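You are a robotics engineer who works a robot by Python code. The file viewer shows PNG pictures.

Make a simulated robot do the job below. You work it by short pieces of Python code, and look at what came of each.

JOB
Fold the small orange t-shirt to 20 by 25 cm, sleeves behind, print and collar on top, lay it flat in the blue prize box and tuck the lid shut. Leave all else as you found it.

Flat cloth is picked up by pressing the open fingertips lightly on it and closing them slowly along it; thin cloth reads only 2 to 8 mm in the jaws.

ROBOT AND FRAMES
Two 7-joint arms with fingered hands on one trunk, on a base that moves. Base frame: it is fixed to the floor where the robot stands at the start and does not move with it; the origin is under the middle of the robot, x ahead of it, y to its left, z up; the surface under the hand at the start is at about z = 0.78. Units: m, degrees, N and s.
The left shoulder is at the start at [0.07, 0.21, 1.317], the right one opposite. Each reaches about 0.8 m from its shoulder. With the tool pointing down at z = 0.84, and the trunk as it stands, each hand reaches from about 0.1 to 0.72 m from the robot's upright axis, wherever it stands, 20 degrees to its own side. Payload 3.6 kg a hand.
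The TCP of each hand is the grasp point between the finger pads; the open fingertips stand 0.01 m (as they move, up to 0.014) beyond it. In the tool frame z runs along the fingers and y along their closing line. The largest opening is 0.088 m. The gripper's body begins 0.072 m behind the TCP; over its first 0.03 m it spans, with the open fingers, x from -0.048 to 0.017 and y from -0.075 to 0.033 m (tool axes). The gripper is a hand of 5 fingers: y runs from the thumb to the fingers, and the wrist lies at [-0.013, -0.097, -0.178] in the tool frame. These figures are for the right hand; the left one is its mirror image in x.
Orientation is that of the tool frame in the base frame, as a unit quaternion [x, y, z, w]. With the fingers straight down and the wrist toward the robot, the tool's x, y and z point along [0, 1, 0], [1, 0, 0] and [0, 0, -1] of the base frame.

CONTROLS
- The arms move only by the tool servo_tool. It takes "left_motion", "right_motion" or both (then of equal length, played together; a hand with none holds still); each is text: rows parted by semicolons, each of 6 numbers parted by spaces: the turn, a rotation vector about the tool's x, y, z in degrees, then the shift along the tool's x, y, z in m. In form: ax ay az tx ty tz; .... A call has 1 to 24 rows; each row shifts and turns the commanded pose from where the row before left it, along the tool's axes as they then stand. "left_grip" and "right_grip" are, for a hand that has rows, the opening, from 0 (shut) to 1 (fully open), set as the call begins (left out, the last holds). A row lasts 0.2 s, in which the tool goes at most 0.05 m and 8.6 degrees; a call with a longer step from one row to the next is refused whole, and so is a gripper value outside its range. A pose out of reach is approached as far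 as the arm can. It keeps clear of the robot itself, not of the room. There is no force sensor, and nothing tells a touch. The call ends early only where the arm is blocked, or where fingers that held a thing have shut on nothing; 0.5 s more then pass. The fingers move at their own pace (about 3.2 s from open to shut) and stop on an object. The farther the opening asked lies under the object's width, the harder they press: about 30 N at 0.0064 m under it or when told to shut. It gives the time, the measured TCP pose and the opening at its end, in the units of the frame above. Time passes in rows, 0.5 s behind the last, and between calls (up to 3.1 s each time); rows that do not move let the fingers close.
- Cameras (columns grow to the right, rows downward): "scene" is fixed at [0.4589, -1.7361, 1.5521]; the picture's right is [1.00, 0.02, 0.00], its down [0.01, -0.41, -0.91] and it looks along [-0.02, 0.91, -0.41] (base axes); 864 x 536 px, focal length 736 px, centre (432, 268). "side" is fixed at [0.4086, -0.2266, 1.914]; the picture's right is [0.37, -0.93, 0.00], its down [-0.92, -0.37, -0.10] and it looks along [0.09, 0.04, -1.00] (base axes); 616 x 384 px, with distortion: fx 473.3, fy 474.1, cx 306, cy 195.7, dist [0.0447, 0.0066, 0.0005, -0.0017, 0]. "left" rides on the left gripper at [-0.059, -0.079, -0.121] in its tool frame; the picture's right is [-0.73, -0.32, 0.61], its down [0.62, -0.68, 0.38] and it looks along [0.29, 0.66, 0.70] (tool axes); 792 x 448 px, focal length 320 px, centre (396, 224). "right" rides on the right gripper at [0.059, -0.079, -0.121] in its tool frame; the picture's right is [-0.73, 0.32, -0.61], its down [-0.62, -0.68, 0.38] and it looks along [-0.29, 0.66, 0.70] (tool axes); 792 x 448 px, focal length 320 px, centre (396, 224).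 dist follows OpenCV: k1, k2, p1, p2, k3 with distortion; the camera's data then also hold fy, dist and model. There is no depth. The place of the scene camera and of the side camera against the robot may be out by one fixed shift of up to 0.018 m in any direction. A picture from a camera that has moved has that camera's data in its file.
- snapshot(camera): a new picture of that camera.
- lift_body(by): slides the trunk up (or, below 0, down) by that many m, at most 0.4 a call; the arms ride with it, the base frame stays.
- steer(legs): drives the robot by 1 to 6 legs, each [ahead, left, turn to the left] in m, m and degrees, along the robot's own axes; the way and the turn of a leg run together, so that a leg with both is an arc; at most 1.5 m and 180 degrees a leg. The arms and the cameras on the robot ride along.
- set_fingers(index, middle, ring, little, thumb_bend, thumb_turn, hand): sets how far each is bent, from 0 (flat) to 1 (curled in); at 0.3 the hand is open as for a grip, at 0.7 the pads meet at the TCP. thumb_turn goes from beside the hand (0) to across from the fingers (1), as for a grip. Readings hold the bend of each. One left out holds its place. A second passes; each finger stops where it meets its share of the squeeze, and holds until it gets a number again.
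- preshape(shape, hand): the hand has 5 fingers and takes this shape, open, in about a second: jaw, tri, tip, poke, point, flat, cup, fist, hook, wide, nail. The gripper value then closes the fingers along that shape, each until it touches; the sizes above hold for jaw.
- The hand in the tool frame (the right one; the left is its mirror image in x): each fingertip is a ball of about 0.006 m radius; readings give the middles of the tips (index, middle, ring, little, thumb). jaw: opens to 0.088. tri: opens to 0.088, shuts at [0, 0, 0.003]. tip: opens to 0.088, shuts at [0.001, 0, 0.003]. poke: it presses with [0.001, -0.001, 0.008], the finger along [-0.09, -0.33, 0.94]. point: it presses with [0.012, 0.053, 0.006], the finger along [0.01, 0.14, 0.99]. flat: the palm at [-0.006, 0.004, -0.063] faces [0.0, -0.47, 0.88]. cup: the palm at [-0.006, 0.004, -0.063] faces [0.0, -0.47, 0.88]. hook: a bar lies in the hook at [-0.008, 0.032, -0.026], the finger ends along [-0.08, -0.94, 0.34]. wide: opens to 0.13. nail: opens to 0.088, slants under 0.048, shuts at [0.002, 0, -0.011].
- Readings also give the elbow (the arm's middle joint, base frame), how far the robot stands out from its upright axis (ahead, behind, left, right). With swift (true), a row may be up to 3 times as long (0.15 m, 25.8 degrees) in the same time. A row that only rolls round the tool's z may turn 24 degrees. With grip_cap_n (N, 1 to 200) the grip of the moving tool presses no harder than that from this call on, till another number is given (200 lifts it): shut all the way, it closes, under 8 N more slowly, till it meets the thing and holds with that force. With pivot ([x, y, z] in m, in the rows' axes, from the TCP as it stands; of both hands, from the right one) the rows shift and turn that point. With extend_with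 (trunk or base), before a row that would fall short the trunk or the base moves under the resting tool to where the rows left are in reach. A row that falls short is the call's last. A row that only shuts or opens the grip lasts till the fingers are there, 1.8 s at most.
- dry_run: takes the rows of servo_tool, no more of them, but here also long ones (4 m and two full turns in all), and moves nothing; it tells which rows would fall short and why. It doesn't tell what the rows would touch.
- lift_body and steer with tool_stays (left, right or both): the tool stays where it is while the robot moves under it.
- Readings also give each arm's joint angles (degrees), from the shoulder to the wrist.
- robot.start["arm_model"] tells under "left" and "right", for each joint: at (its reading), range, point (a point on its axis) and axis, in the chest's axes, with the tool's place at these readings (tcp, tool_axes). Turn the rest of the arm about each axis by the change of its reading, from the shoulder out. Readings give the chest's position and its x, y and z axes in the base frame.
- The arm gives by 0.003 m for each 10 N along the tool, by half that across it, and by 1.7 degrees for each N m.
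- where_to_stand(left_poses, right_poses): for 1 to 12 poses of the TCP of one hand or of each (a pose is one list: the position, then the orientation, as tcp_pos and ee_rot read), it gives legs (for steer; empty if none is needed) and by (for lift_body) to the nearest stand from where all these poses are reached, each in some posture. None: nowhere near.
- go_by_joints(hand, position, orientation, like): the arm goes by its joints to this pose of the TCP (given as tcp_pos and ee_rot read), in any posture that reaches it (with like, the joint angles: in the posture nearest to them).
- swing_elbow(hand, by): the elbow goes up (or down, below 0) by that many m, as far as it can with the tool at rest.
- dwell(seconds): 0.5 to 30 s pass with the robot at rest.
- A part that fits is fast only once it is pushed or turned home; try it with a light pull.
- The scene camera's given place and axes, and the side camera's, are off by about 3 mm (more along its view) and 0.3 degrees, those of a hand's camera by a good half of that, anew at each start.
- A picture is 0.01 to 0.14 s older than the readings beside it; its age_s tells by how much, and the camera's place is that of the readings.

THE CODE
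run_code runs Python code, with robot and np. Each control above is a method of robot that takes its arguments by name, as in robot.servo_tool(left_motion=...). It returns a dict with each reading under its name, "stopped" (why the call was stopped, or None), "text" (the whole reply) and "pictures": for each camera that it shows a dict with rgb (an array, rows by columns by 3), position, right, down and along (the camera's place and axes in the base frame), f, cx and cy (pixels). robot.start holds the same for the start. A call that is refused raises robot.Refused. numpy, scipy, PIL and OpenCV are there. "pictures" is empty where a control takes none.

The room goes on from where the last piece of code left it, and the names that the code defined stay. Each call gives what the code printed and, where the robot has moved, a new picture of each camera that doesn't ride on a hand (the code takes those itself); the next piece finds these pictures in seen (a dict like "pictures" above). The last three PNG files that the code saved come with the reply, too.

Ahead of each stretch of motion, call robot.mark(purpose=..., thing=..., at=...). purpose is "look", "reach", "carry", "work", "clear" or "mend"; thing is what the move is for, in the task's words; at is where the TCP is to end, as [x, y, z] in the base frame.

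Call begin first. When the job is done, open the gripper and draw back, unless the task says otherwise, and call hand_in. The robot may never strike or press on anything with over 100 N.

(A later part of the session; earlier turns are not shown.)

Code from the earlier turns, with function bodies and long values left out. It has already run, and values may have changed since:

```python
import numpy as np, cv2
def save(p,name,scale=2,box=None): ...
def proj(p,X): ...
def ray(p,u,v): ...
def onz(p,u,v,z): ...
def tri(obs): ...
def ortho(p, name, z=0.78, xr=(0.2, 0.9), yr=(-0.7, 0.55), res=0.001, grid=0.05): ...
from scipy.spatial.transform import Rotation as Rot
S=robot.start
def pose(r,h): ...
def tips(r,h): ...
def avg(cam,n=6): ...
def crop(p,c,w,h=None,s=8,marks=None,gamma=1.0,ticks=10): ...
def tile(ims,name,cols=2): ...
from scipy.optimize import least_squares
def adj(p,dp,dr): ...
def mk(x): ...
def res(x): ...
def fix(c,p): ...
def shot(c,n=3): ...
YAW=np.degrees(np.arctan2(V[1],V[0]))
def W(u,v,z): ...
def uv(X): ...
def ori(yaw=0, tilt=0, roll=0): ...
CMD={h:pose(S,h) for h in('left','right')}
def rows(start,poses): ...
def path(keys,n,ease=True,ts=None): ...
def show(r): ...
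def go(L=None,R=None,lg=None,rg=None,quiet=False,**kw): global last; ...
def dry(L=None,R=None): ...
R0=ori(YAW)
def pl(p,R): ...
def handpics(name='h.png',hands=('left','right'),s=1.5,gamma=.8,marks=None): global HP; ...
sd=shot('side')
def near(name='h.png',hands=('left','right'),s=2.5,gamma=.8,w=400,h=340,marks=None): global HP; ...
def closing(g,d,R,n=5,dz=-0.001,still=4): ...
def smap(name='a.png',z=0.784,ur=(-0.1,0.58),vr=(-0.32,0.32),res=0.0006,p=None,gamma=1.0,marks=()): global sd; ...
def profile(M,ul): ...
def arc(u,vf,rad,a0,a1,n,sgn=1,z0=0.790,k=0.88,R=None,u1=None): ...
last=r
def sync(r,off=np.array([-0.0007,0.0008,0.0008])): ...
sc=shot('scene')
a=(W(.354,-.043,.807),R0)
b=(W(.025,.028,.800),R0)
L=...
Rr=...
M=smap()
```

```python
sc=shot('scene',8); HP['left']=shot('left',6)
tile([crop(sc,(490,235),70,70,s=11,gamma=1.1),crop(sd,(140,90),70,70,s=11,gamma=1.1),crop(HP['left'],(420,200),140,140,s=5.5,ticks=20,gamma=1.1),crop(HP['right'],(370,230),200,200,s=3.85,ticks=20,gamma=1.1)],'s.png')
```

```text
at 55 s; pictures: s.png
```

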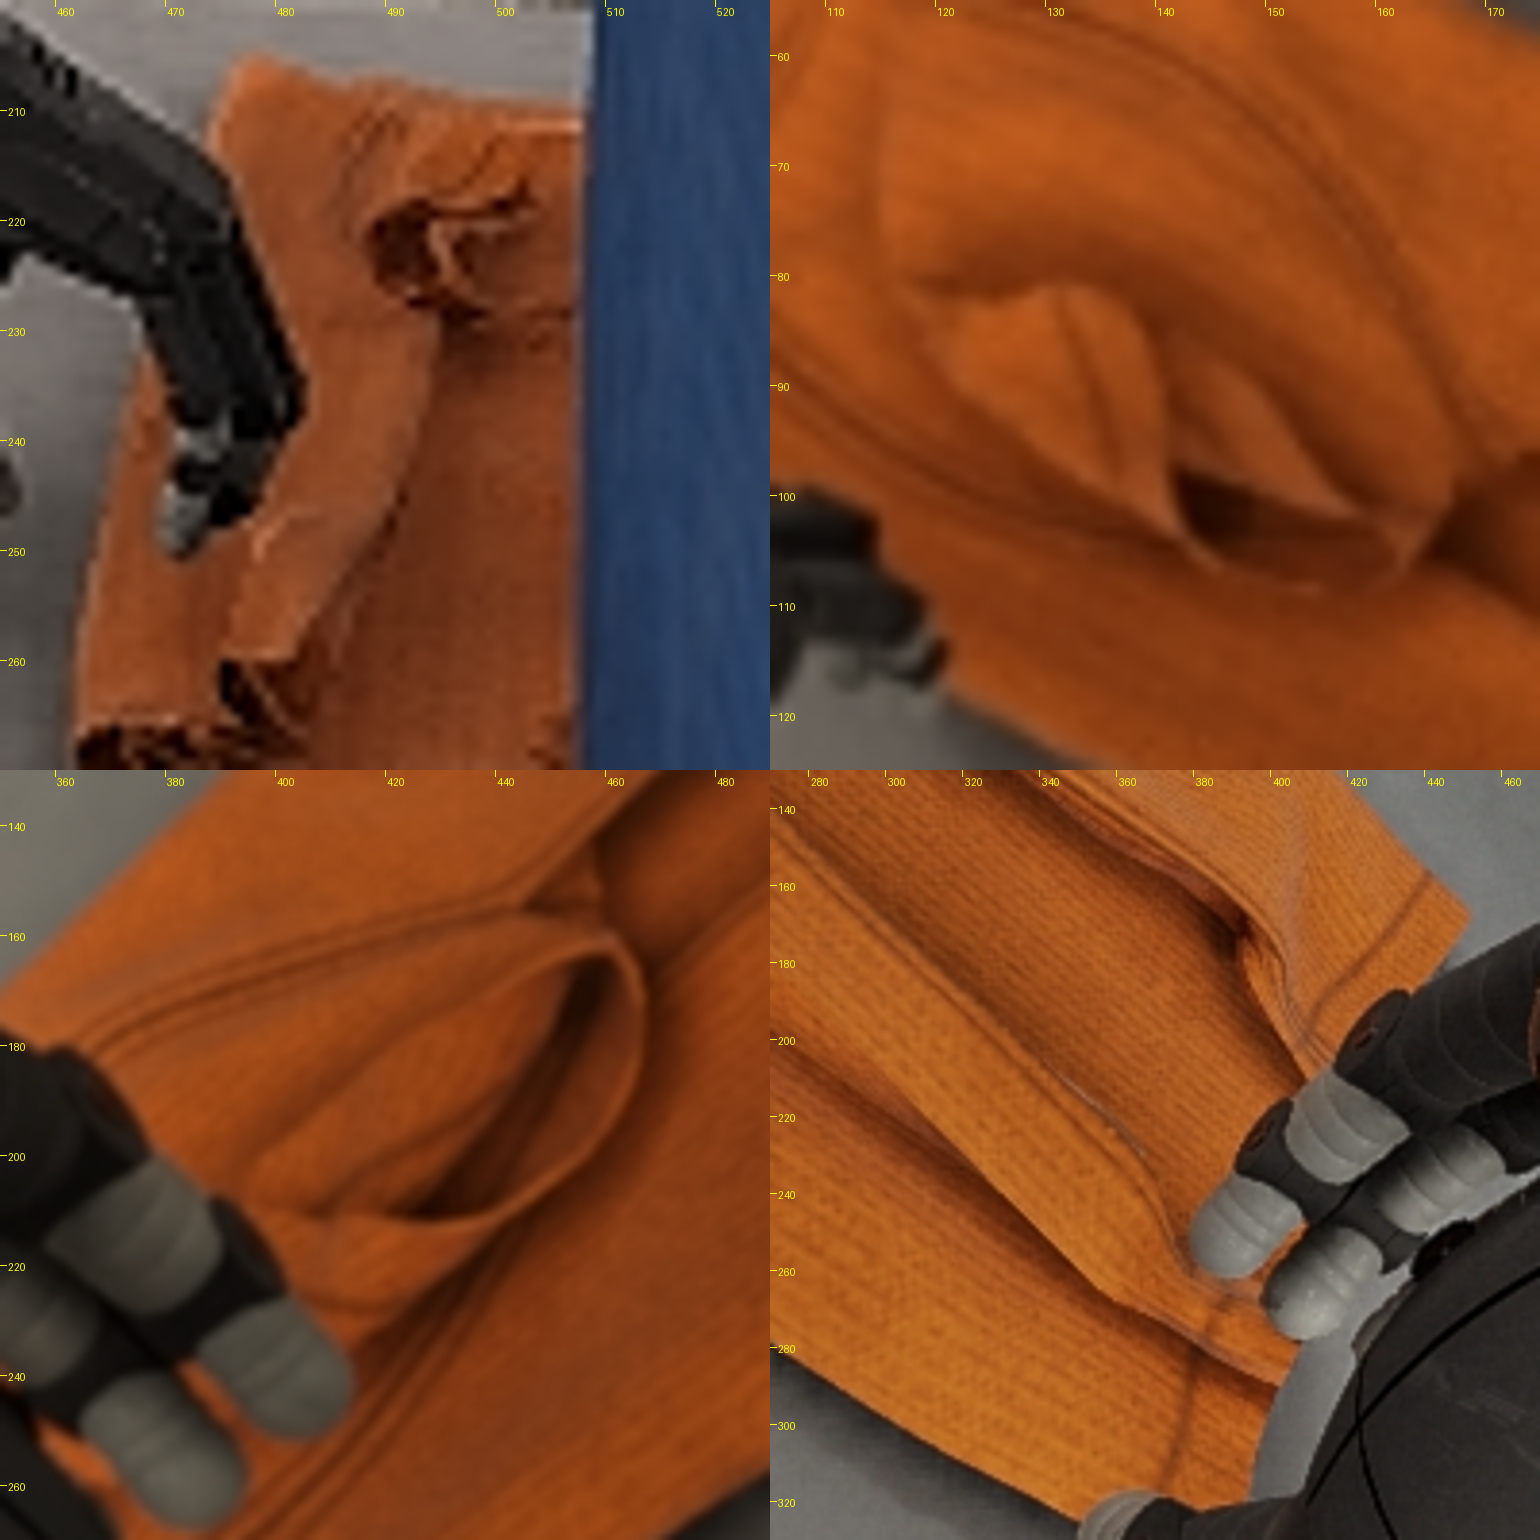

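```python
print('cuff tip',[ (uv(x[0]).round(3),x[1]) for x in [tri([(sd,133,81),(sc,502.5,217)]),tri([(sd,142,88),(sc,501,220),(HP['left'],395,203)])]])
def tcp_for(X,R,off): return (np.array(X)-R.apply(off),R)
RL=ori(YAW,-16); RRr=ori(YAW,25)
fo=np.array([0.009,0.0239,0.003]); to=np.array([0,-0.022,0.0035])
def lp(u,v,z): return tcp_for(W(u,v,z),RL,fo)
def rp(u,v,z): return tcp_for(W(u,v,z),RRr,to)
L=path([CMD['left'],lp(.358,-.02,.852),lp(.358,.018,.825),lp(.358,.016,.7985)],10)+path([lp(.358,.016,.7985),lp(.362,-.05,.7985),lp(.366,-.088,.801),lp(.366,-.105,.83)],14,ease=False,ts=[0,7,11,14])
Rr=path([CMD['right'],rp(.026,-.098,.82),rp(.024,-.09,.7945)],10)+path([rp(.024,-.09,.7945),rp(.024,-.05,.7935),rp(.024,-.022,.7935),rp(.024,-.012,.83)],14,ease=False,ts=[0,6,10,14])
dry(L,Rr)
```

```text
cuff tip [(array([ 0.373, -0.013,  0.793]), [array([-0.,  0.]), array([ 0.1, -0.1])]), (array([ 0.345, -0.016,  0.797]), [array([ 0.3, -0.9]), array([ 0.1, -1. ]), array([3.9, 2.3])])]
every row is in reach
left fingertips at the last pose, as now bent (base frame): [[0.52, 0.289, 0.831], [0.521, 0.303, 0.831], [0.523, 0.317, 0.834], [0.528, 0.328, 0.843], [0.474, 0.298, 0.845]]
right fingertips at the last pose, as now bent (base frame): [[0.62, -0.045, 0.85], [0.619, -0.059, 0.85], [0.616, -0.073, 0.852], [0.612, -0.086, 0.862], [0.58, -0.046, 0.832]]
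at 55 s; pictures: scene, side
```

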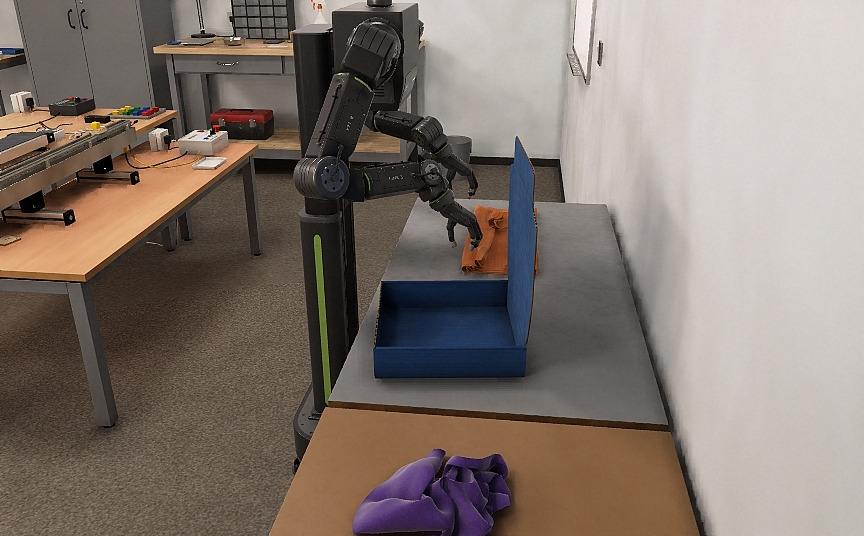

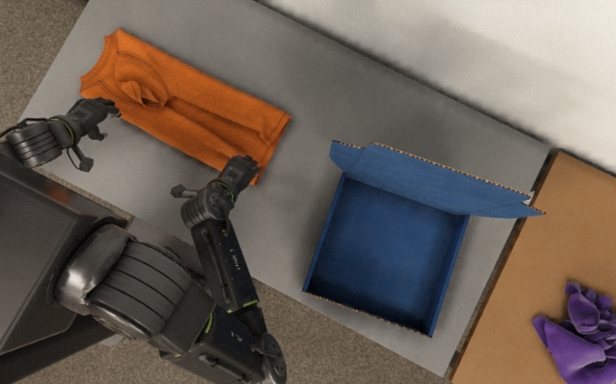

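```python
L=path([CMD['left'],lp(.362,-.02,.852),lp(.362,.016,.825),lp(.362,.014,.7955)],11)
Rr=path([CMD['right'],rp(.026,-.098,.82),rp(.024,-.09,.7935)],11)
robot.mark(purpose='mend',thing='orange t-shirt, curled cuff and hem edge',at=list(map(float,L[-1][0])))
r=go(L,Rr)
near()
```

```text
t 57.7 stopped None base [0.2314, 0.1519, -5.5] chest z 1.3173
left tcp [0.6161 0.2808 0.8061] err mm [-0.2  1.7  1.1] rot err 0.2 w 0.0359 bend [0.54, 0.54, 0.54, 0.54, 0.53, 1.0] 
   q [2.8, 33.6, -40.8, 106.3, 11.9, -70.4, 46.0] elbow [0.372, 0.505, 1.053]
right tcp [ 0.5212 -0.0403  0.8066] err mm [-0.4  2.   0.6] rot err 0.1 w 0.0323 bend [0.56, 0.56, 0.56, 0.56, 0.55, 1.0] 
   q [-31.4, 28.0, -32.2, 108.1, -69.3, -36.1, 90.9] elbow [0.1441, -0.181, 1.067]
at 58 s; pictures: scene, side, h.png
```

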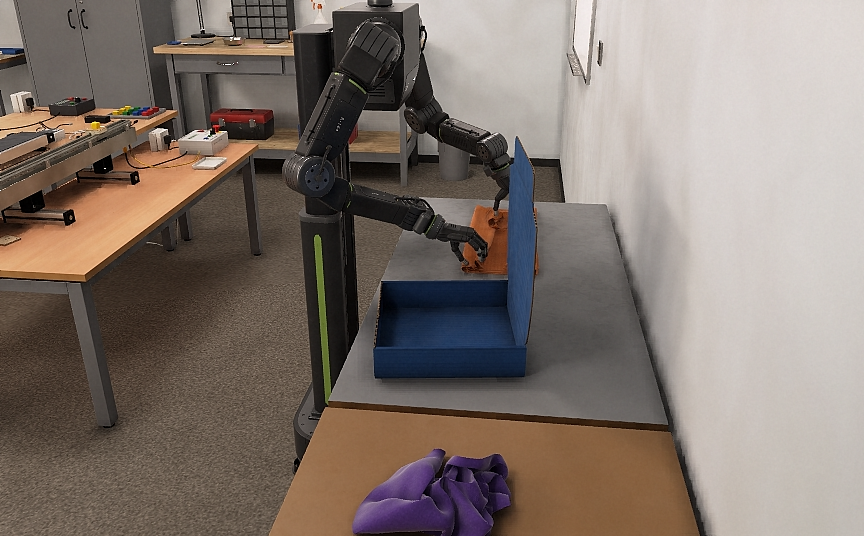

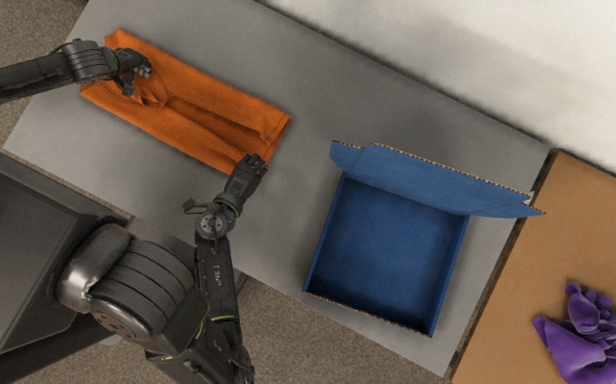

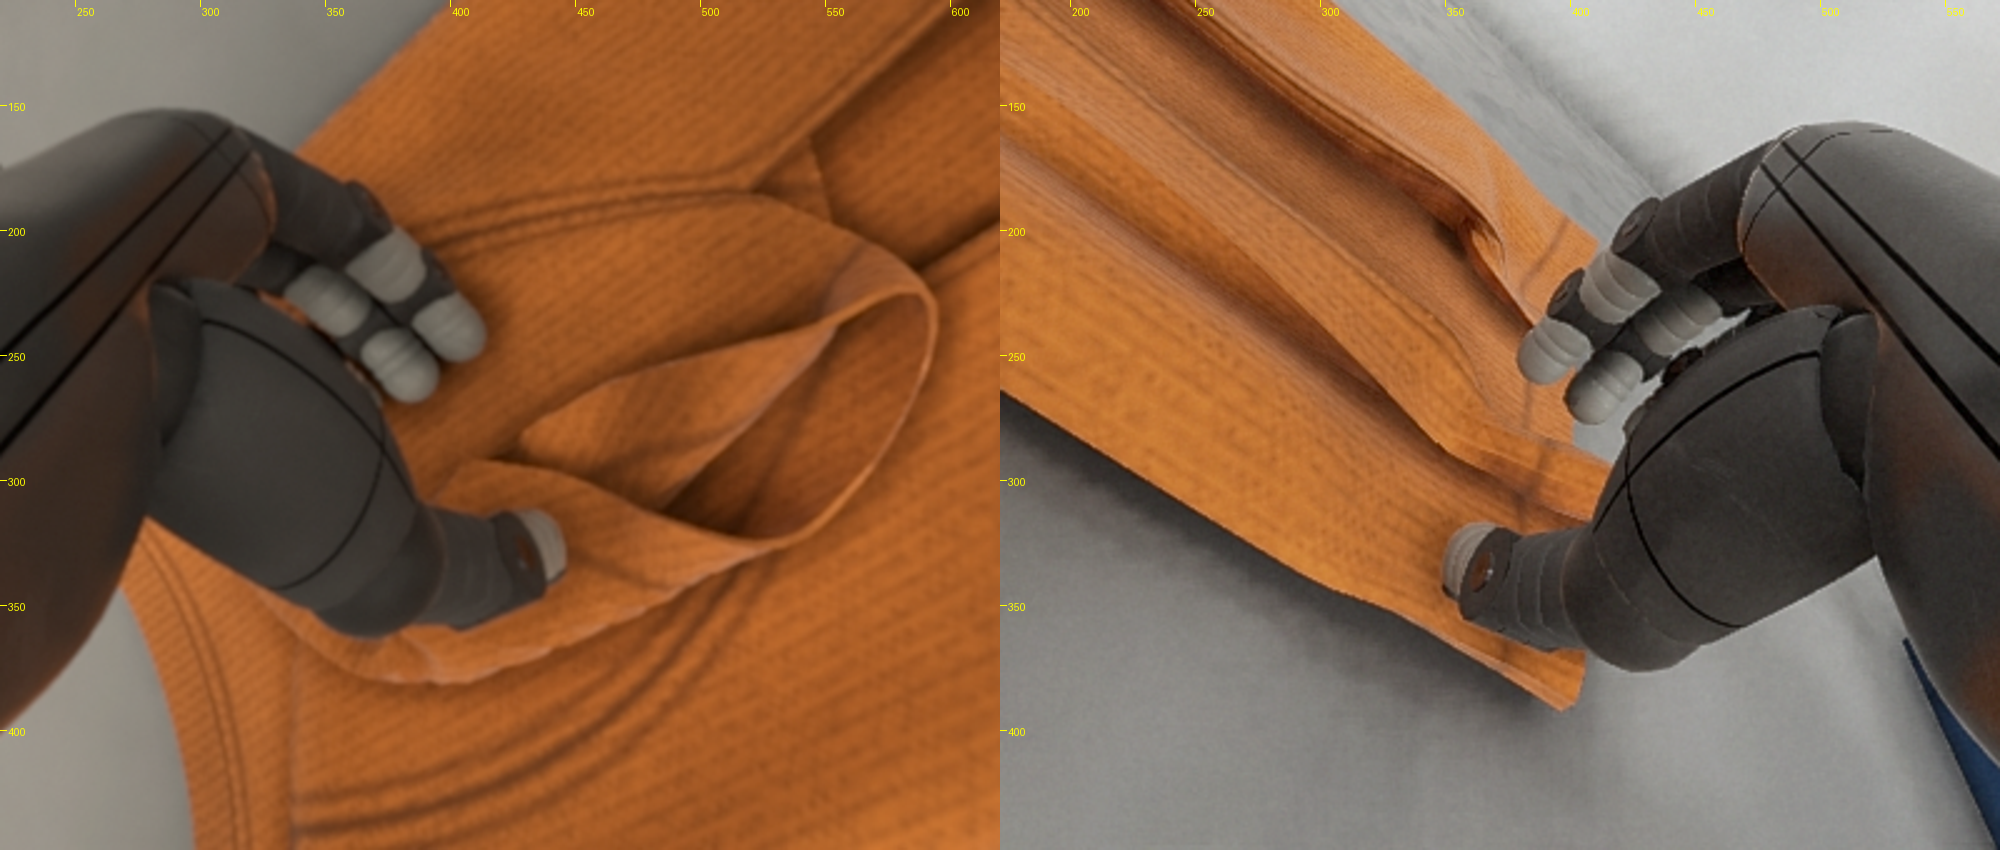

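```python
print(CMD['left'][0],CMD['right'][0])
L=path([CMD['left'],lp(.362,-.01,.7942),lp(.364,-.05,.7955),lp(.366,-.082,.800),lp(.366,-.10,.835)],16,ease=False,ts=[0,3,8,12,16])
Rr=path([CMD['right'],rp(.024,-.07,.7928),rp(.024,-.045,.7925),rp(.024,-.022,.7925),rp(.024,-.012,.83)],16,ease=False,ts=[0,4,8,12,16])
robot.mark(purpose='mend',thing='orange t-shirt, stroke the curled cuff and hem edge flat',at=list(map(float,L[-1][0])))
r=go(L,Rr)
near()
M=smap(ur=(-0.08,0.55),vr=(-0.2,0.2),res=0.0005); profile(M,[.02,.1,.15,.2,.27,.35,.46,.48])
```

```text
[0.61633837 0.2790638  0.80497152] [ 0.52159727 -0.0423142   0.80596968]
t 61.5 stopped None base [0.2314, 0.1519, -5.5] chest z 1.3166
left tcp [0.5028 0.2957 0.8455] err mm [-0.5  1.7  1. ] rot err 0.1 w 0.0359 bend [0.54, 0.54, 0.54, 0.54, 0.53, 1.0] 
   q [-15.2, 43.5, -40.4, 129.3, 2.3, -75.2, 55.9] elbow [0.302, 0.556, 1.084]
right tcp [ 0.5985 -0.0474  0.8433] err mm [-0.7  2.4  0.8] rot err 0.2 w 0.0325 bend [0.56, 0.56, 0.56, 0.56, 0.55, 1.0] 
   q [-19.0, 30.4, -33.8, 111.4, -47.3, -40.6, 74.3] elbow [0.201, -0.197, 1.051]
u 0.02: v 0.051 .. 0.109  width 0.059
u 0.10: v -0.087 .. 0.103  width 0.190
u 0.15: v -0.093 .. 0.096  width 0.189
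u 0.20: v -0.100 .. 0.091  width 0.191
u 0.27: v -0.105 .. 0.086  width 0.192
u 0.35: v -0.107 .. 0.082  width 0.190
u 0.46: v -0.070 .. 0.078  width 0.148
u 0.48: v -0.077 .. 0.060  width 0.138
at 62 s; pictures: scene, side, h.png, a.png
```

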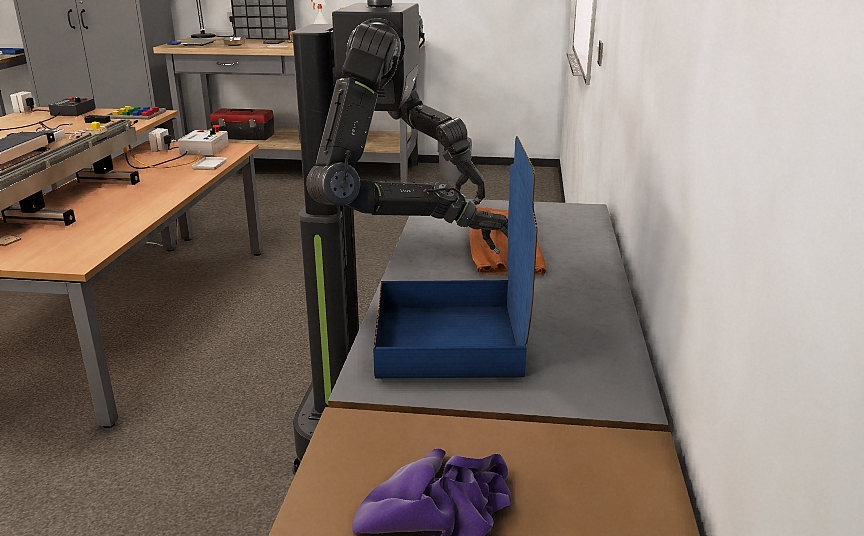

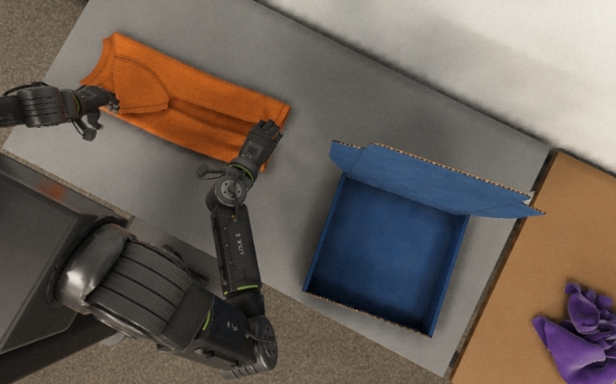

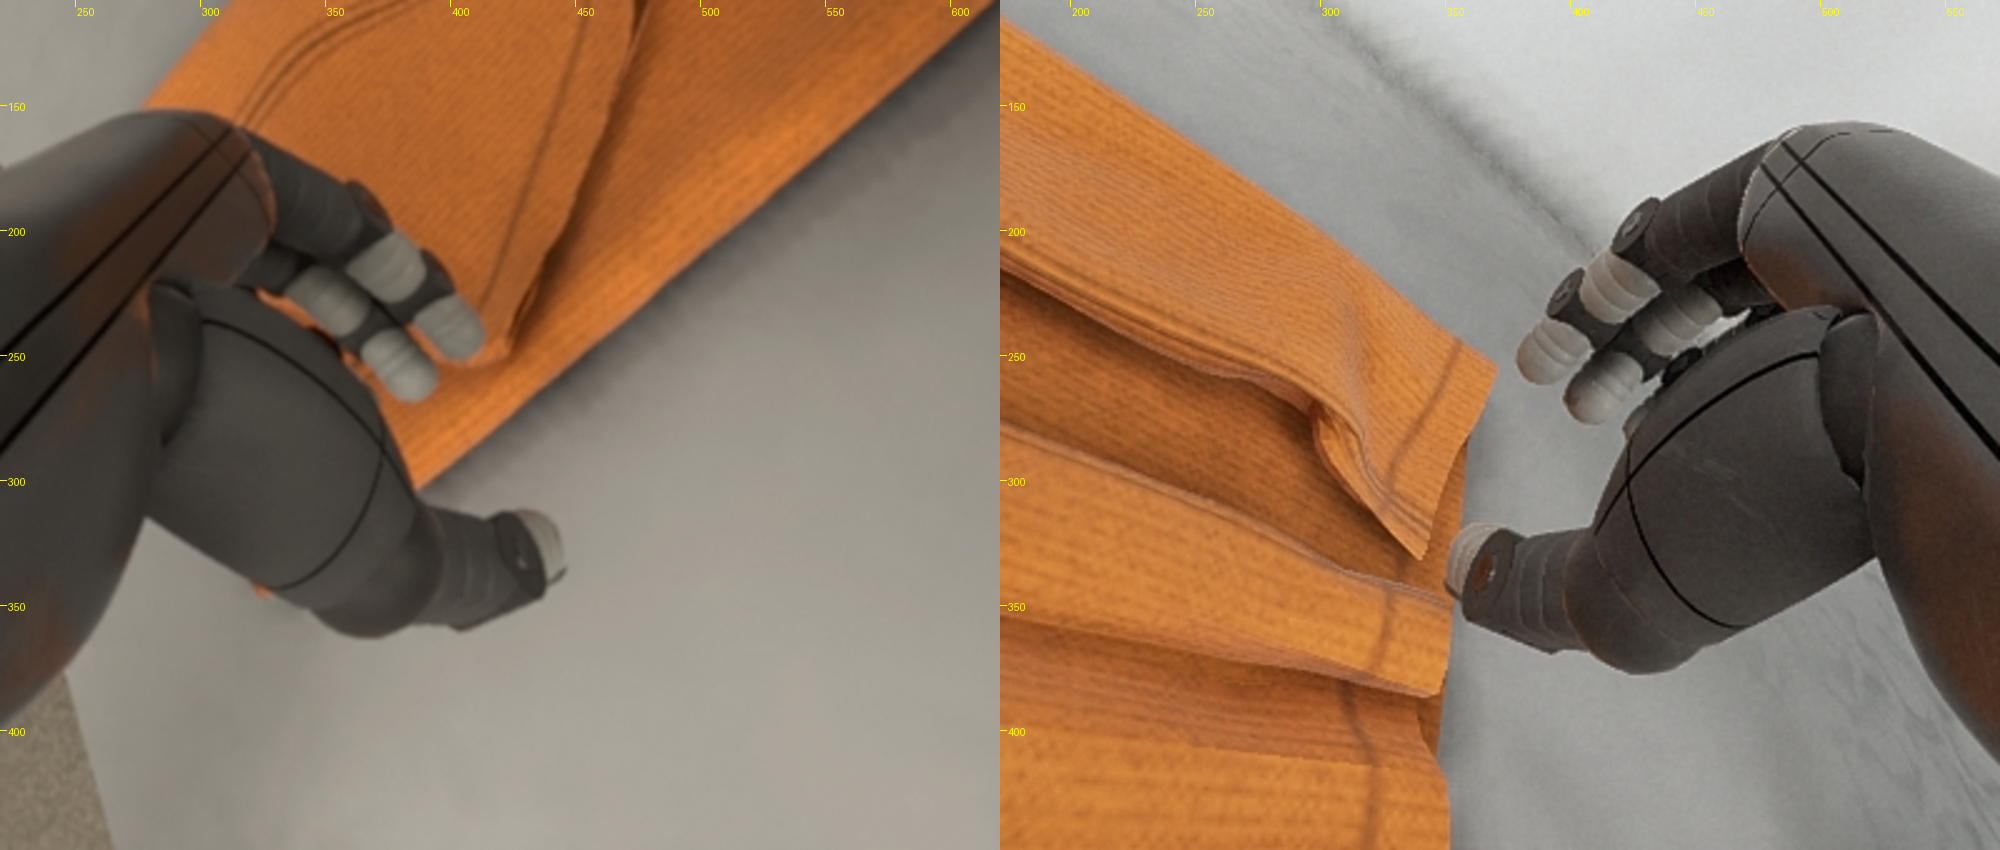

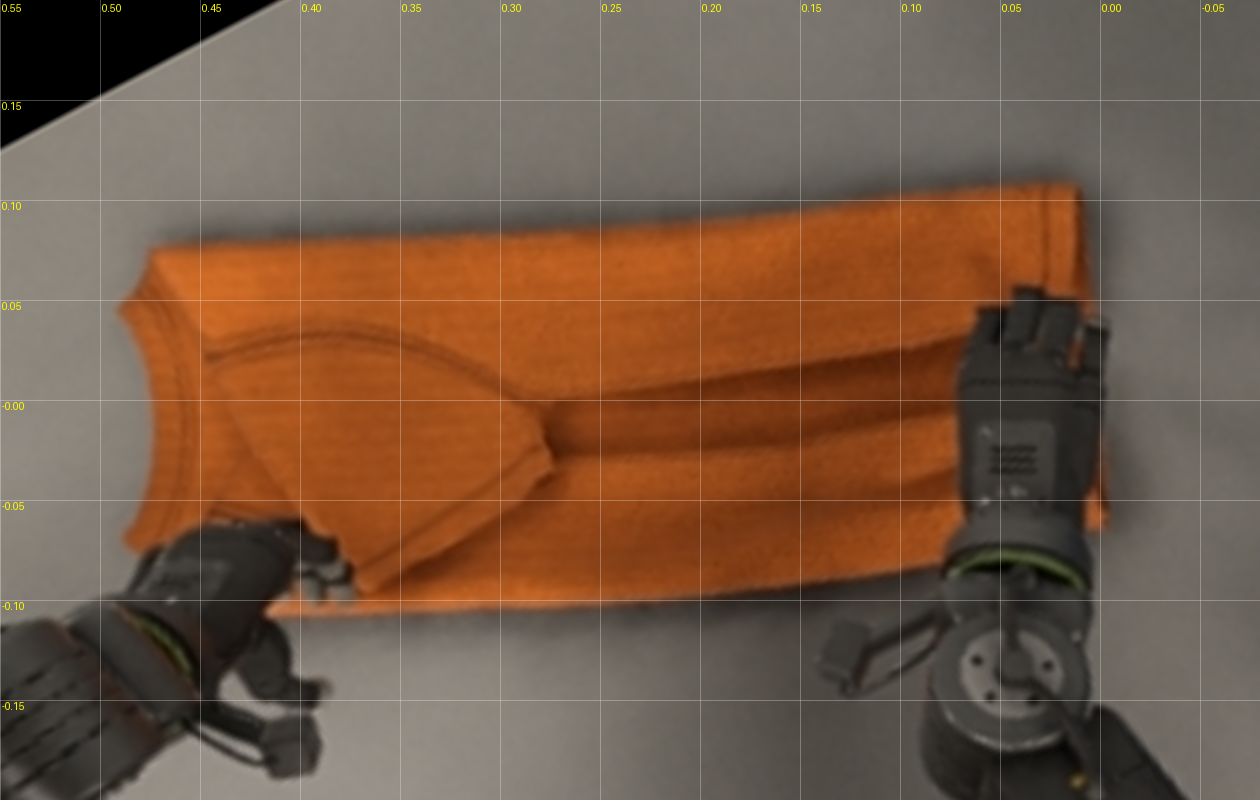

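```python
sc=shot('scene',8); handpics('h.png',s=1.6,gamma=1)
crop(sc,(510,245),110,80,s=11,gamma=1.0).save('s.png')
for n,q in dict(farcorner=(370,256),flapcorner=(341,330),nearcorner=(352,440),body=(358,290)).items(): print(n,uv(onz(HP['right'],*q,0.787)).round(3))
```

```text
farcorner [0.003 0.12  0.787]
flapcorner [0.013 0.027 0.787]
nearcorner [-0.008 -0.028  0.787]
body [0.007 0.07  0.787]
at 62 s; pictures: h.png, s.png
```

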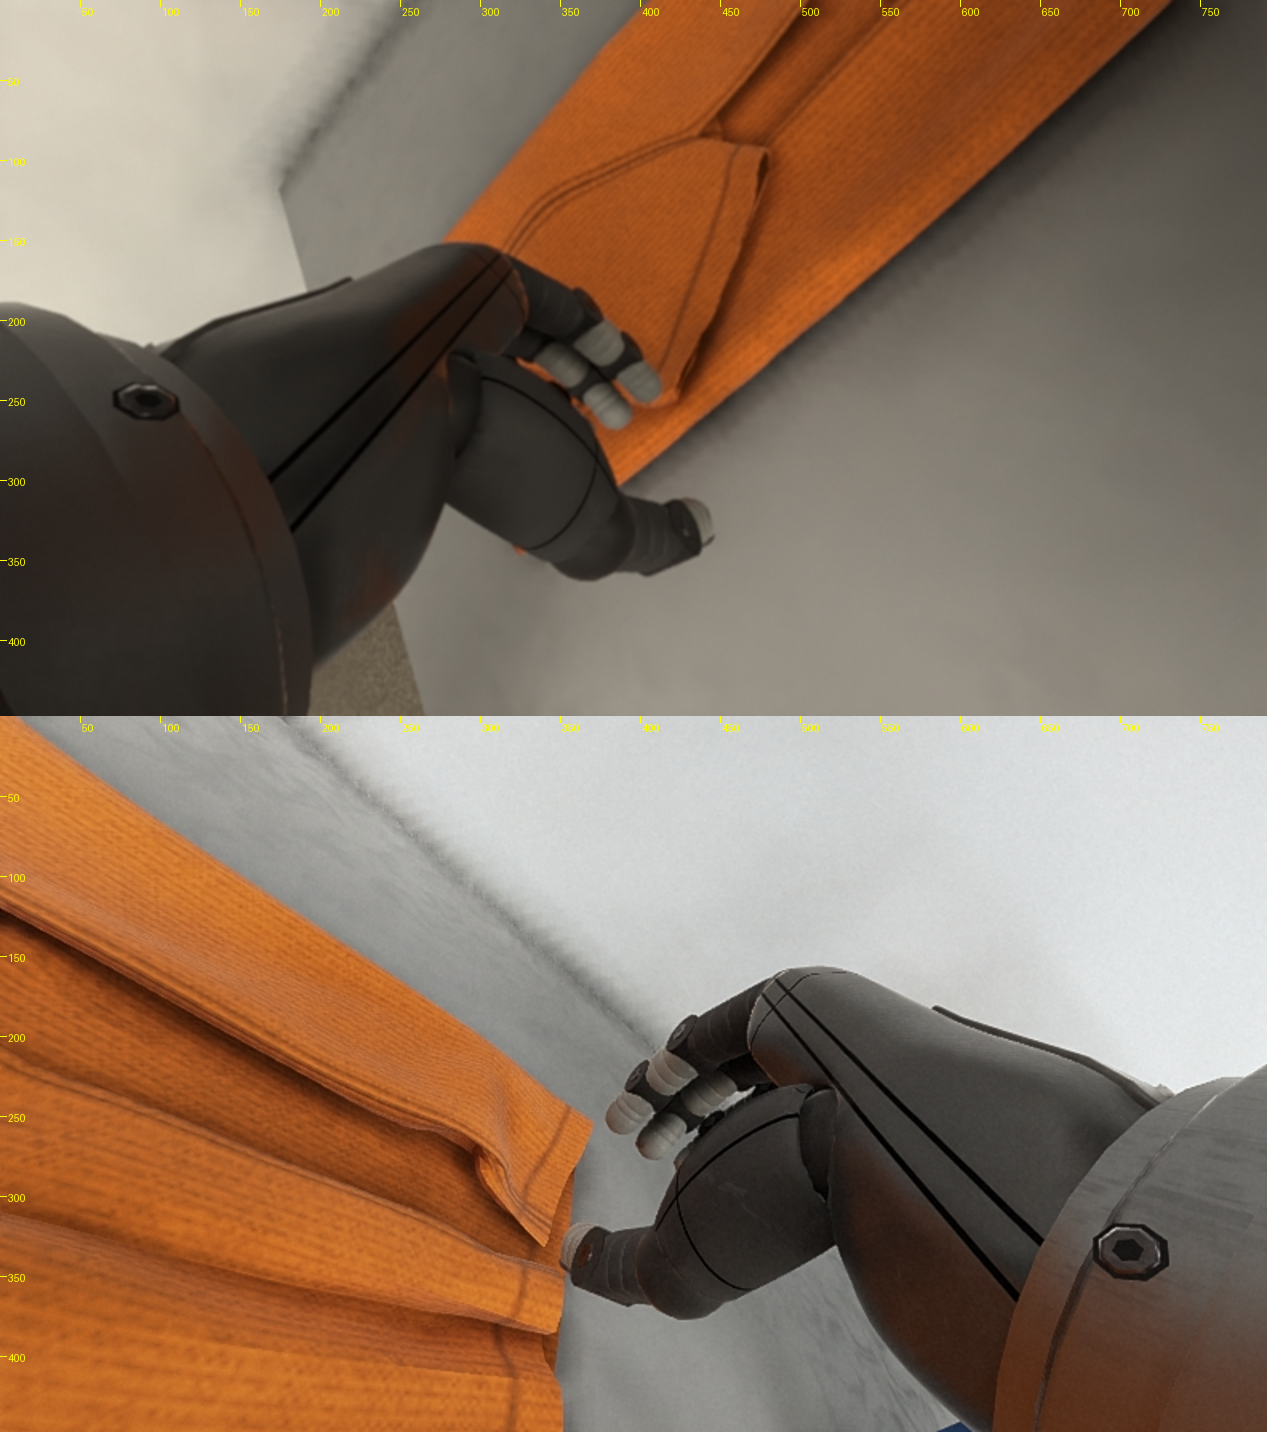

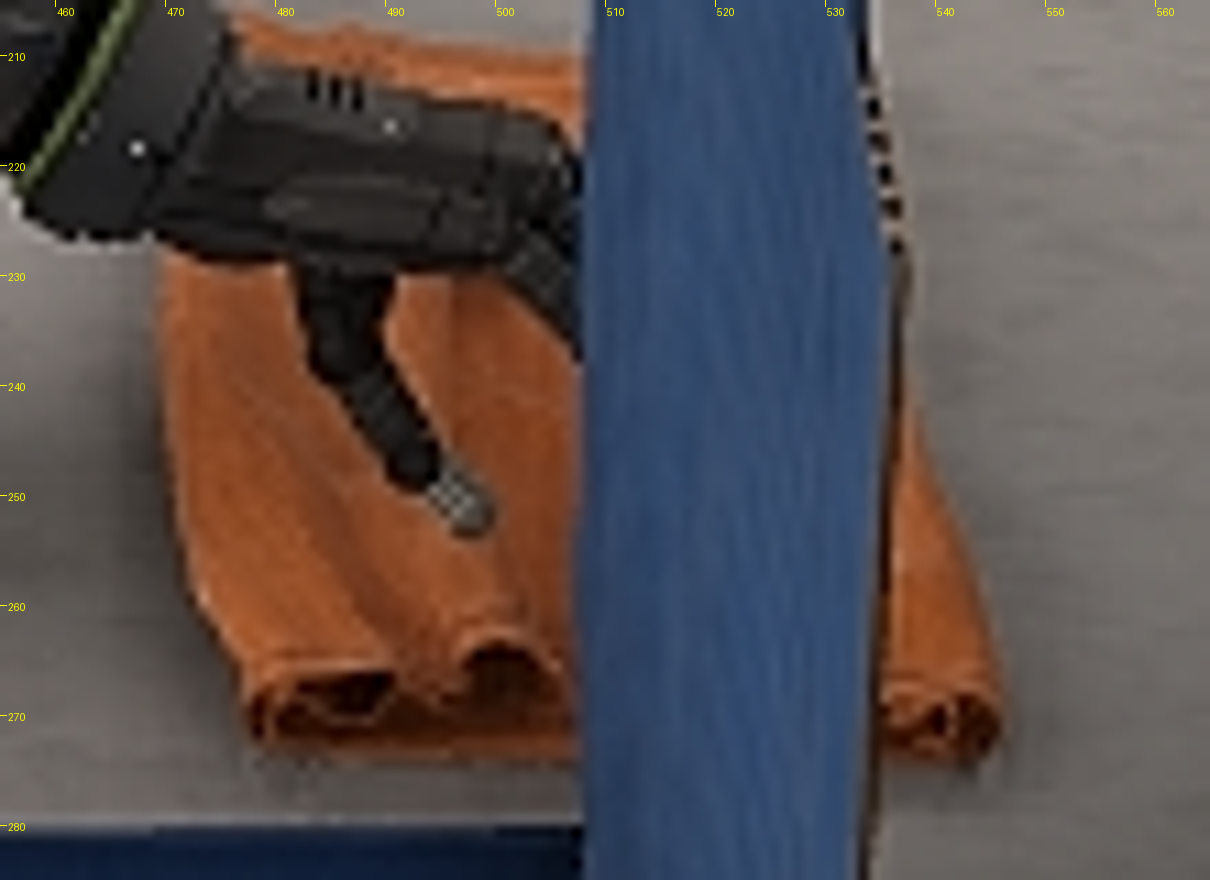

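```python
RLh=ori(YAW-72); RRh=ori(YAW+66)
gL=W(.037,.074,.83); gR=W(.0255,-.040,.83)
L=path([CMD['left'],(W(.25,-.02,.875),ori(YAW-30,-6)),(W(.08,.065,.86),ori(YAW-66)),(gL,RLh)],20)
Rr=path([CMD['right'],(W(.024,-.03,.85),ori(YAW+35,10)),(gR,RRh)],20)
RLe=ori(YAW-85); RRe=ori(YAW+82)
keysL=[(W(.037,.074,.792),RLh),(W(.10,.07,.90),RLh),(W(.24,.055,.96),ori(YAW-78)),(W(.37,.045,.90),RLe),(W(.47,.04,.80),RLe)]
keysR=[(W(.0255,-.04,.792),RRh),(W(.10,-.045,.90),RRh),(W(.24,-.06,.96),ori(YAW+74)),(W(.37,-.07,.90),RRe),(W(.47,-.075,.80),RRe)]
dry(L,Rr)
dry(L[1::2]+keysL,Rr[1::2]+keysR)
```

```text
every row is in reach
left fingertips at the last pose, as now bent (base frame): [[0.668, -0.066, 0.828], [0.681, -0.063, 0.828], [0.695, -0.06, 0.831], [0.707, -0.059, 0.841], [0.662, -0.018, 0.829]]
right fingertips at the last pose, as now bent (base frame): [[0.559, -0.021, 0.828], [0.571, -0.027, 0.828], [0.583, -0.034, 0.831], [0.595, -0.04, 0.841], [0.542, -0.061, 0.829]]
right hand would fall short: row 15 (row 15: the arm would meet the robot's body; short by 0.031 m and 0.0 degrees; the last pose is in reach with the trunk moved by -0.2 m; with extend_with the robot looks for a place from which the rows are in reach)
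left fingertips at the last pose, as now bent (base frame): [[0.67, 0.369, 0.798], [0.684, 0.368, 0.798], [0.698, 0.368, 0.801], [0.71, 0.367, 0.811], [0.676, 0.417, 0.799]]
right fingertips at the last pose, as now bent (base frame): [[0.561, 0.426, 0.798], [0.574, 0.423, 0.798], [0.588, 0.42, 0.801], [0.601, 0.417, 0.811], [0.555, 0.382, 0.799]]
at 62 s; pictures: scene, side
```

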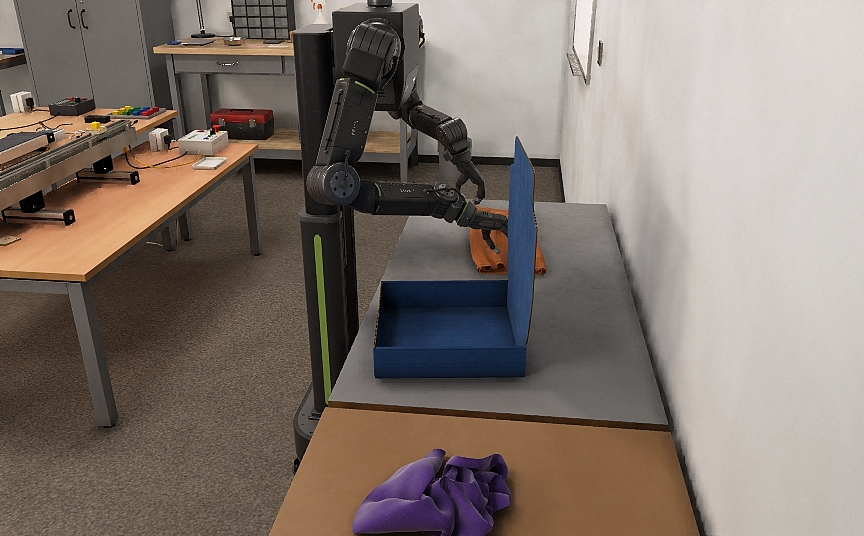

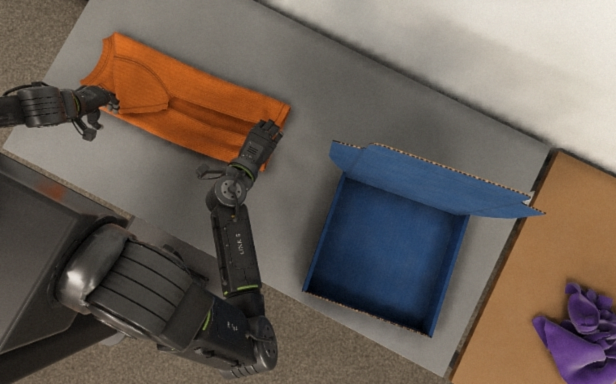

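```python
AM=S['arm_model']
def fk(h,q):
    m=AM[h]; pts=[np.array(p,float) for p in m['point']]; ax=[np.array(a,float)/np.linalg.norm(a) for a in m['axis']]
    T=np.eye(4); out=[]
    for i in range(7):
        out.append((T[:3,:3]@pts[i]+T[:3,3],T[:3,:3]@ax[i]))
        R=Rot.from_rotvec(ax[i]*np.radians(q[i]-m['at'][i])).as_matrix(); A=np.eye(4);A[:3,:3]=R;A[:3,3]=pts[i]-R@pts[i]; T=T@A
    Rt=Rot.from_matrix(np.array(m['tool_axes']).T).as_matrix()
    return T[:3,:3]@np.array(m['tcp'])+T[:3,3],T[:3,:3]@Rt,out
def ik(h,p,R,base,q0,cz=1.317):
    Rb=Rot.from_euler('z',base[2],degrees=True); pc=Rb.inv().apply(np.array(p)-[base[0],base[1],cz]); Rc=(Rb.inv()*R).as_matrix()
    rg=np.array(AM[h]['range']); mid=np.array(q0,float)
    def f(q):
        t,Rt,o=fk(h,q)
        return np.concatenate([(t-pc)*1000,np.degrees(Rot.from_matrix(Rc.T@Rt).as_rotvec())*3,(q-mid)*0.01,[max(0,abs(q[5])-70)*.1]])
    s=least_squares(f,np.clip(q0,rg[:,0]+2,rg[:,1]-2),bounds=(rg[:,0]+1,rg[:,1]-1))
    t,Rt,o=fk(h,s.x)
    return s.x,np.linalg.norm(s.fun[:6]),o
qL=last['left_joint angles'];qR=last['right_joint angles']
def test(base,cz,pL,pR):
    for h,pp,q0 in(('left',pL,[20,30,-30,90,20,-50,0]),('right',pR,[20,30,-30,90,0,-50,0])):
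        q,e,o=ik(h,*pp,base,q0,cz); print('  ',h,'err %.1f'%e,q.round(0),'elbow',o[3][0].round(2),'wrist',o[5][0].round(2))
RLe=ori(YAW-88); RRe=ori(YAW+88)
end=((W(.46,.045,.795),RLe),(W(.46,-.075,.795),RRe))
for base,cz in [((.231,.152,-5.5),1.317),((.231,.152,-5.5),1.117),((.231,.152,15),1.317),((.19,.19,8),1.317)]:
    print(base,cz); test(base,cz,*end)
print(robot.where_to_stand(left_poses=[pl(*end[0]),pl(W(.3,.05,.95),ori(YAW-80))],right_poses=[pl(*end[1]),pl(W(.3,-.07,.95),ori(YAW+75))])['text'])
for tilt,yw in[(0,85),(20,85),(35,85),(20,65),(35,65)]:
    print('carry',tilt,yw); test((0,0,0),1.40,(np.array([.47,0,1.08]),ori(-yw,tilt)),(np.array([.35,0,1.08]),ori(yw,tilt)))
for q in [(107,426),(255,253)]: print('bench leg',onz(sc,*q,0).round(3))
for z in(.72,.76): print('bench corners',onz(sc,85,277,z).round(3),onz(sc,258,146,z).round(3))
```

```text
(0.231, 0.152, -5.5) 1.317
   left err 0.0 [ 16.  37. -27.  69.  81. -70. -93.] elbow [ 0.16  0.38 -0.24] wrist [ 0.43  0.37 -0.34]
   right err 0.0 [ 22. -22. -63.  48.  32. -45. -36.] elbow [ 0.18 -0.07 -0.25] wrist [ 0.31  0.17 -0.34]
(0.231, 0.152, -5.5) 1.117
   left err 0.0 [ 30.  64. -40. 102. 100. -71. -67.] elbow [ 0.16  0.48 -0.12] wrist [ 0.43  0.37 -0.14]
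   right err 0.0 [ 42. -14. -74.  86.  41. -71.  -4.] elbow [ 0.27 -0.11 -0.21] wrist [ 0.31  0.17 -0.14]
(0.231, 0.152, 15) 1.317
   left err 0.0 [  41.   14.  -51.   41.   82.  -72. -103.] elbow [ 0.28  0.26 -0.22] wrist [ 0.54  0.19 -0.34]
   right err 0.0 [ 17.  -3. -54.  72.  24. -49. -21.] elbow [ 0.17 -0.17 -0.29] wrist [ 0.35  0.05 -0.34]
(0.19, 0.19, 8) 1.317
   left err 0.0 [  41.   12.  -42.   36.   76.  -72. -102.] elbow [ 0.28  0.26 -0.21] wrist [ 0.54  0.21 -0.34]
   right err 0.0 [ 20.  -5. -52.  66.  33. -50. -34.] elbow [ 0.19 -0.16 -0.28] wrist [ 0.38  0.05 -0.34]
legs: []
by: -0.2
carry 0 85
   left err 0.0 [ 46.  25. -56.  96.  70. -71. -32.] elbow [ 0.29  0.32 -0.19] wrist [ 0.47  0.1  -0.14]
   right err 0.0 [ 36.  34. -60. 123.  59. -71. -14.] elbow [ 0.24 -0.36 -0.21] wrist [ 0.35 -0.1  -0.14]
carry 20 85
   left err 0.0 [ 27.  20. -33.  95.  75. -70. -52.] elbow [ 0.22  0.3  -0.25] wrist [ 0.47  0.15 -0.19]
   right err 0.0 [ 13.  32. -38. 122.  69. -61. -39.] elbow [ 0.15 -0.36 -0.26] wrist [ 0.35 -0.15 -0.19]
carry 35 85
   left err 0.0 [ 20.  15. -22.  91.  85. -70. -67.] elbow [ 0.19  0.28 -0.27] wrist [ 0.47  0.18 -0.23]
   right err 0.0 [  0.  24. -23. 117.  82. -63. -60.] elbow [ 0.1  -0.32 -0.28] wrist [ 0.35 -0.18 -0.23]
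carry 20 65
   left err 0.0 [ 23.  26. -39. 107.  58. -54. -25.] elbow [ 0.2   0.33 -0.25] wrist [ 0.42  0.14 -0.19]
   right err 0.0 [ 12.  38. -46. 131.  42. -49.  -6.] elbow [ 0.14 -0.38 -0.24] wrist [ 0.3  -0.14 -0.19]
carry 35 65
   left err 0.0 [ 13.  24. -31. 105.  73. -43. -46.] elbow [ 0.16  0.32 -0.27] wrist [ 0.4   0.17 -0.23]
   right err 0.0 [ 18.  50. -61. 127.  36. -17.   2.] elbow [ 0.15 -0.43 -0.2 ] wrist [ 0.28 -0.17 -0.23]
bench leg [-0.724  0.342  0.   ]
bench leg [-0.583  1.879  0.   ]
bench corners [-0.511  0.02   0.72 ] [-0.373  1.373  0.72 ]
bench corners [-0.464 -0.065  0.76 ] [-0.333  1.222  0.76 ]
at 62 s; pictures: scene, side
```

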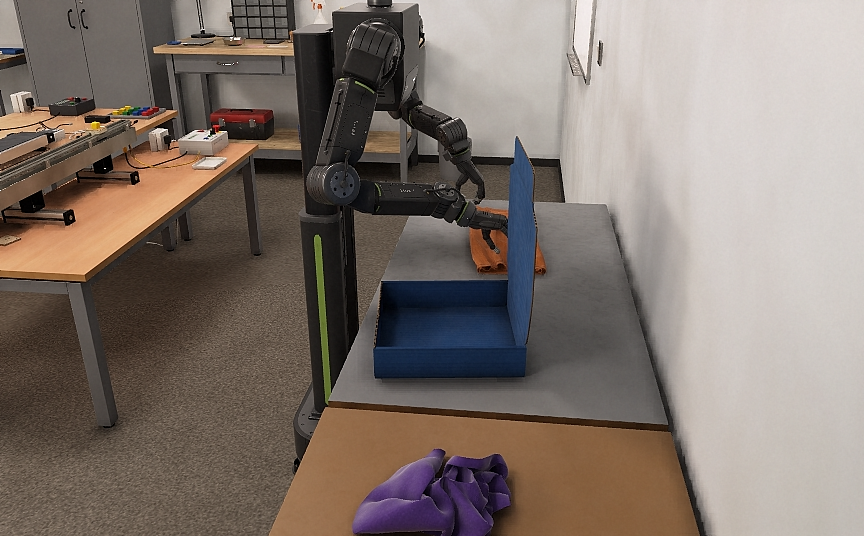

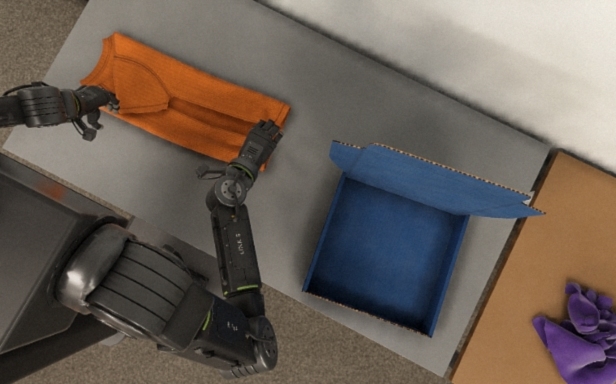

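```python
RLh=ori(YAW-72); RRh=ori(YAW+66)
gL=W(.037,.074,.83); gR=W(.0255,-.040,.83)
L=path([CMD['left'],(W(.25,-.02,.875),ori(YAW-30,-6)),(W(.08,.065,.86),ori(YAW-66)),(gL,RLh)],20)
Rr=path([CMD['right'],(W(.024,-.03,.85),ori(YAW+35,10)),(gR,RRh)],20,ts=[0,1,2.2])
robot.mark(purpose='reach',thing='orange t-shirt, both hem corners',at=list(map(float,gL)))
r=go(L,Rr,lg=0.43,rg=0.43)
print(r['left_fingertips'],r['right_fingertips'])
def foot(r,z=0.787):
    X=np.vstack([tips(r,'left')[[0,1,2,4]],tips(r,'right')[[0,1,2,4]]]); X[:,2]=z; return X
near(marks=foot(r),gamma=1)
print([uv(x).round(3)[:2].tolist() for x in foot(r)])
```

```text
t 66.7 stopped None base [0.2314, 0.1519, -5.5] chest z 1.3174
left tcp [ 0.6677 -0.042   0.8306] err mm [-0.   1.4  0.6] rot err 0.3 w 0.0372 bend [0.53, 0.53, 0.53, 0.53, 0.52, 1.0] 
   q [37.8, -1.4, -68.8, 61.4, 47.0, -44.8, -20.2] elbow [0.514, 0.302, 1.082]
right tcp [ 0.5527 -0.0426  0.8306] err mm [-0.4  1.3  0.6] rot err 0.3 w 0.0382 bend [0.53, 0.53, 0.53, 0.53, 0.51, 1.0] 
   q [45.3, 59.2, -99.3, 109.5, 46.7, -19.4, -0.4] elbow [0.381, -0.323, 1.187]
[[-0.0048, 0.0257, 0.0027], [0.009, 0.0245, 0.0032], [0.0228, 0.0246, -0.0007], [0.0345, 0.0273, -0.0097], [-0.0001, -0.0251, 0.0018]] [[0.0051, 0.0238, 0.0032], [-0.0093, 0.0248, 0.0035], [-0.0233, 0.0263, -0.0006], [-0.0356, 0.027, -0.0101], [0.0003, -0.0261, 0.0016]]
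[[0.012, 0.077], [0.018, 0.09], [0.022, 0.103], [0.062, 0.066], [0.051, -0.036], [0.046, -0.022], [0.041, -0.009], [0.003, -0.051]]
at 67 s; pictures: scene, side, h.png
```

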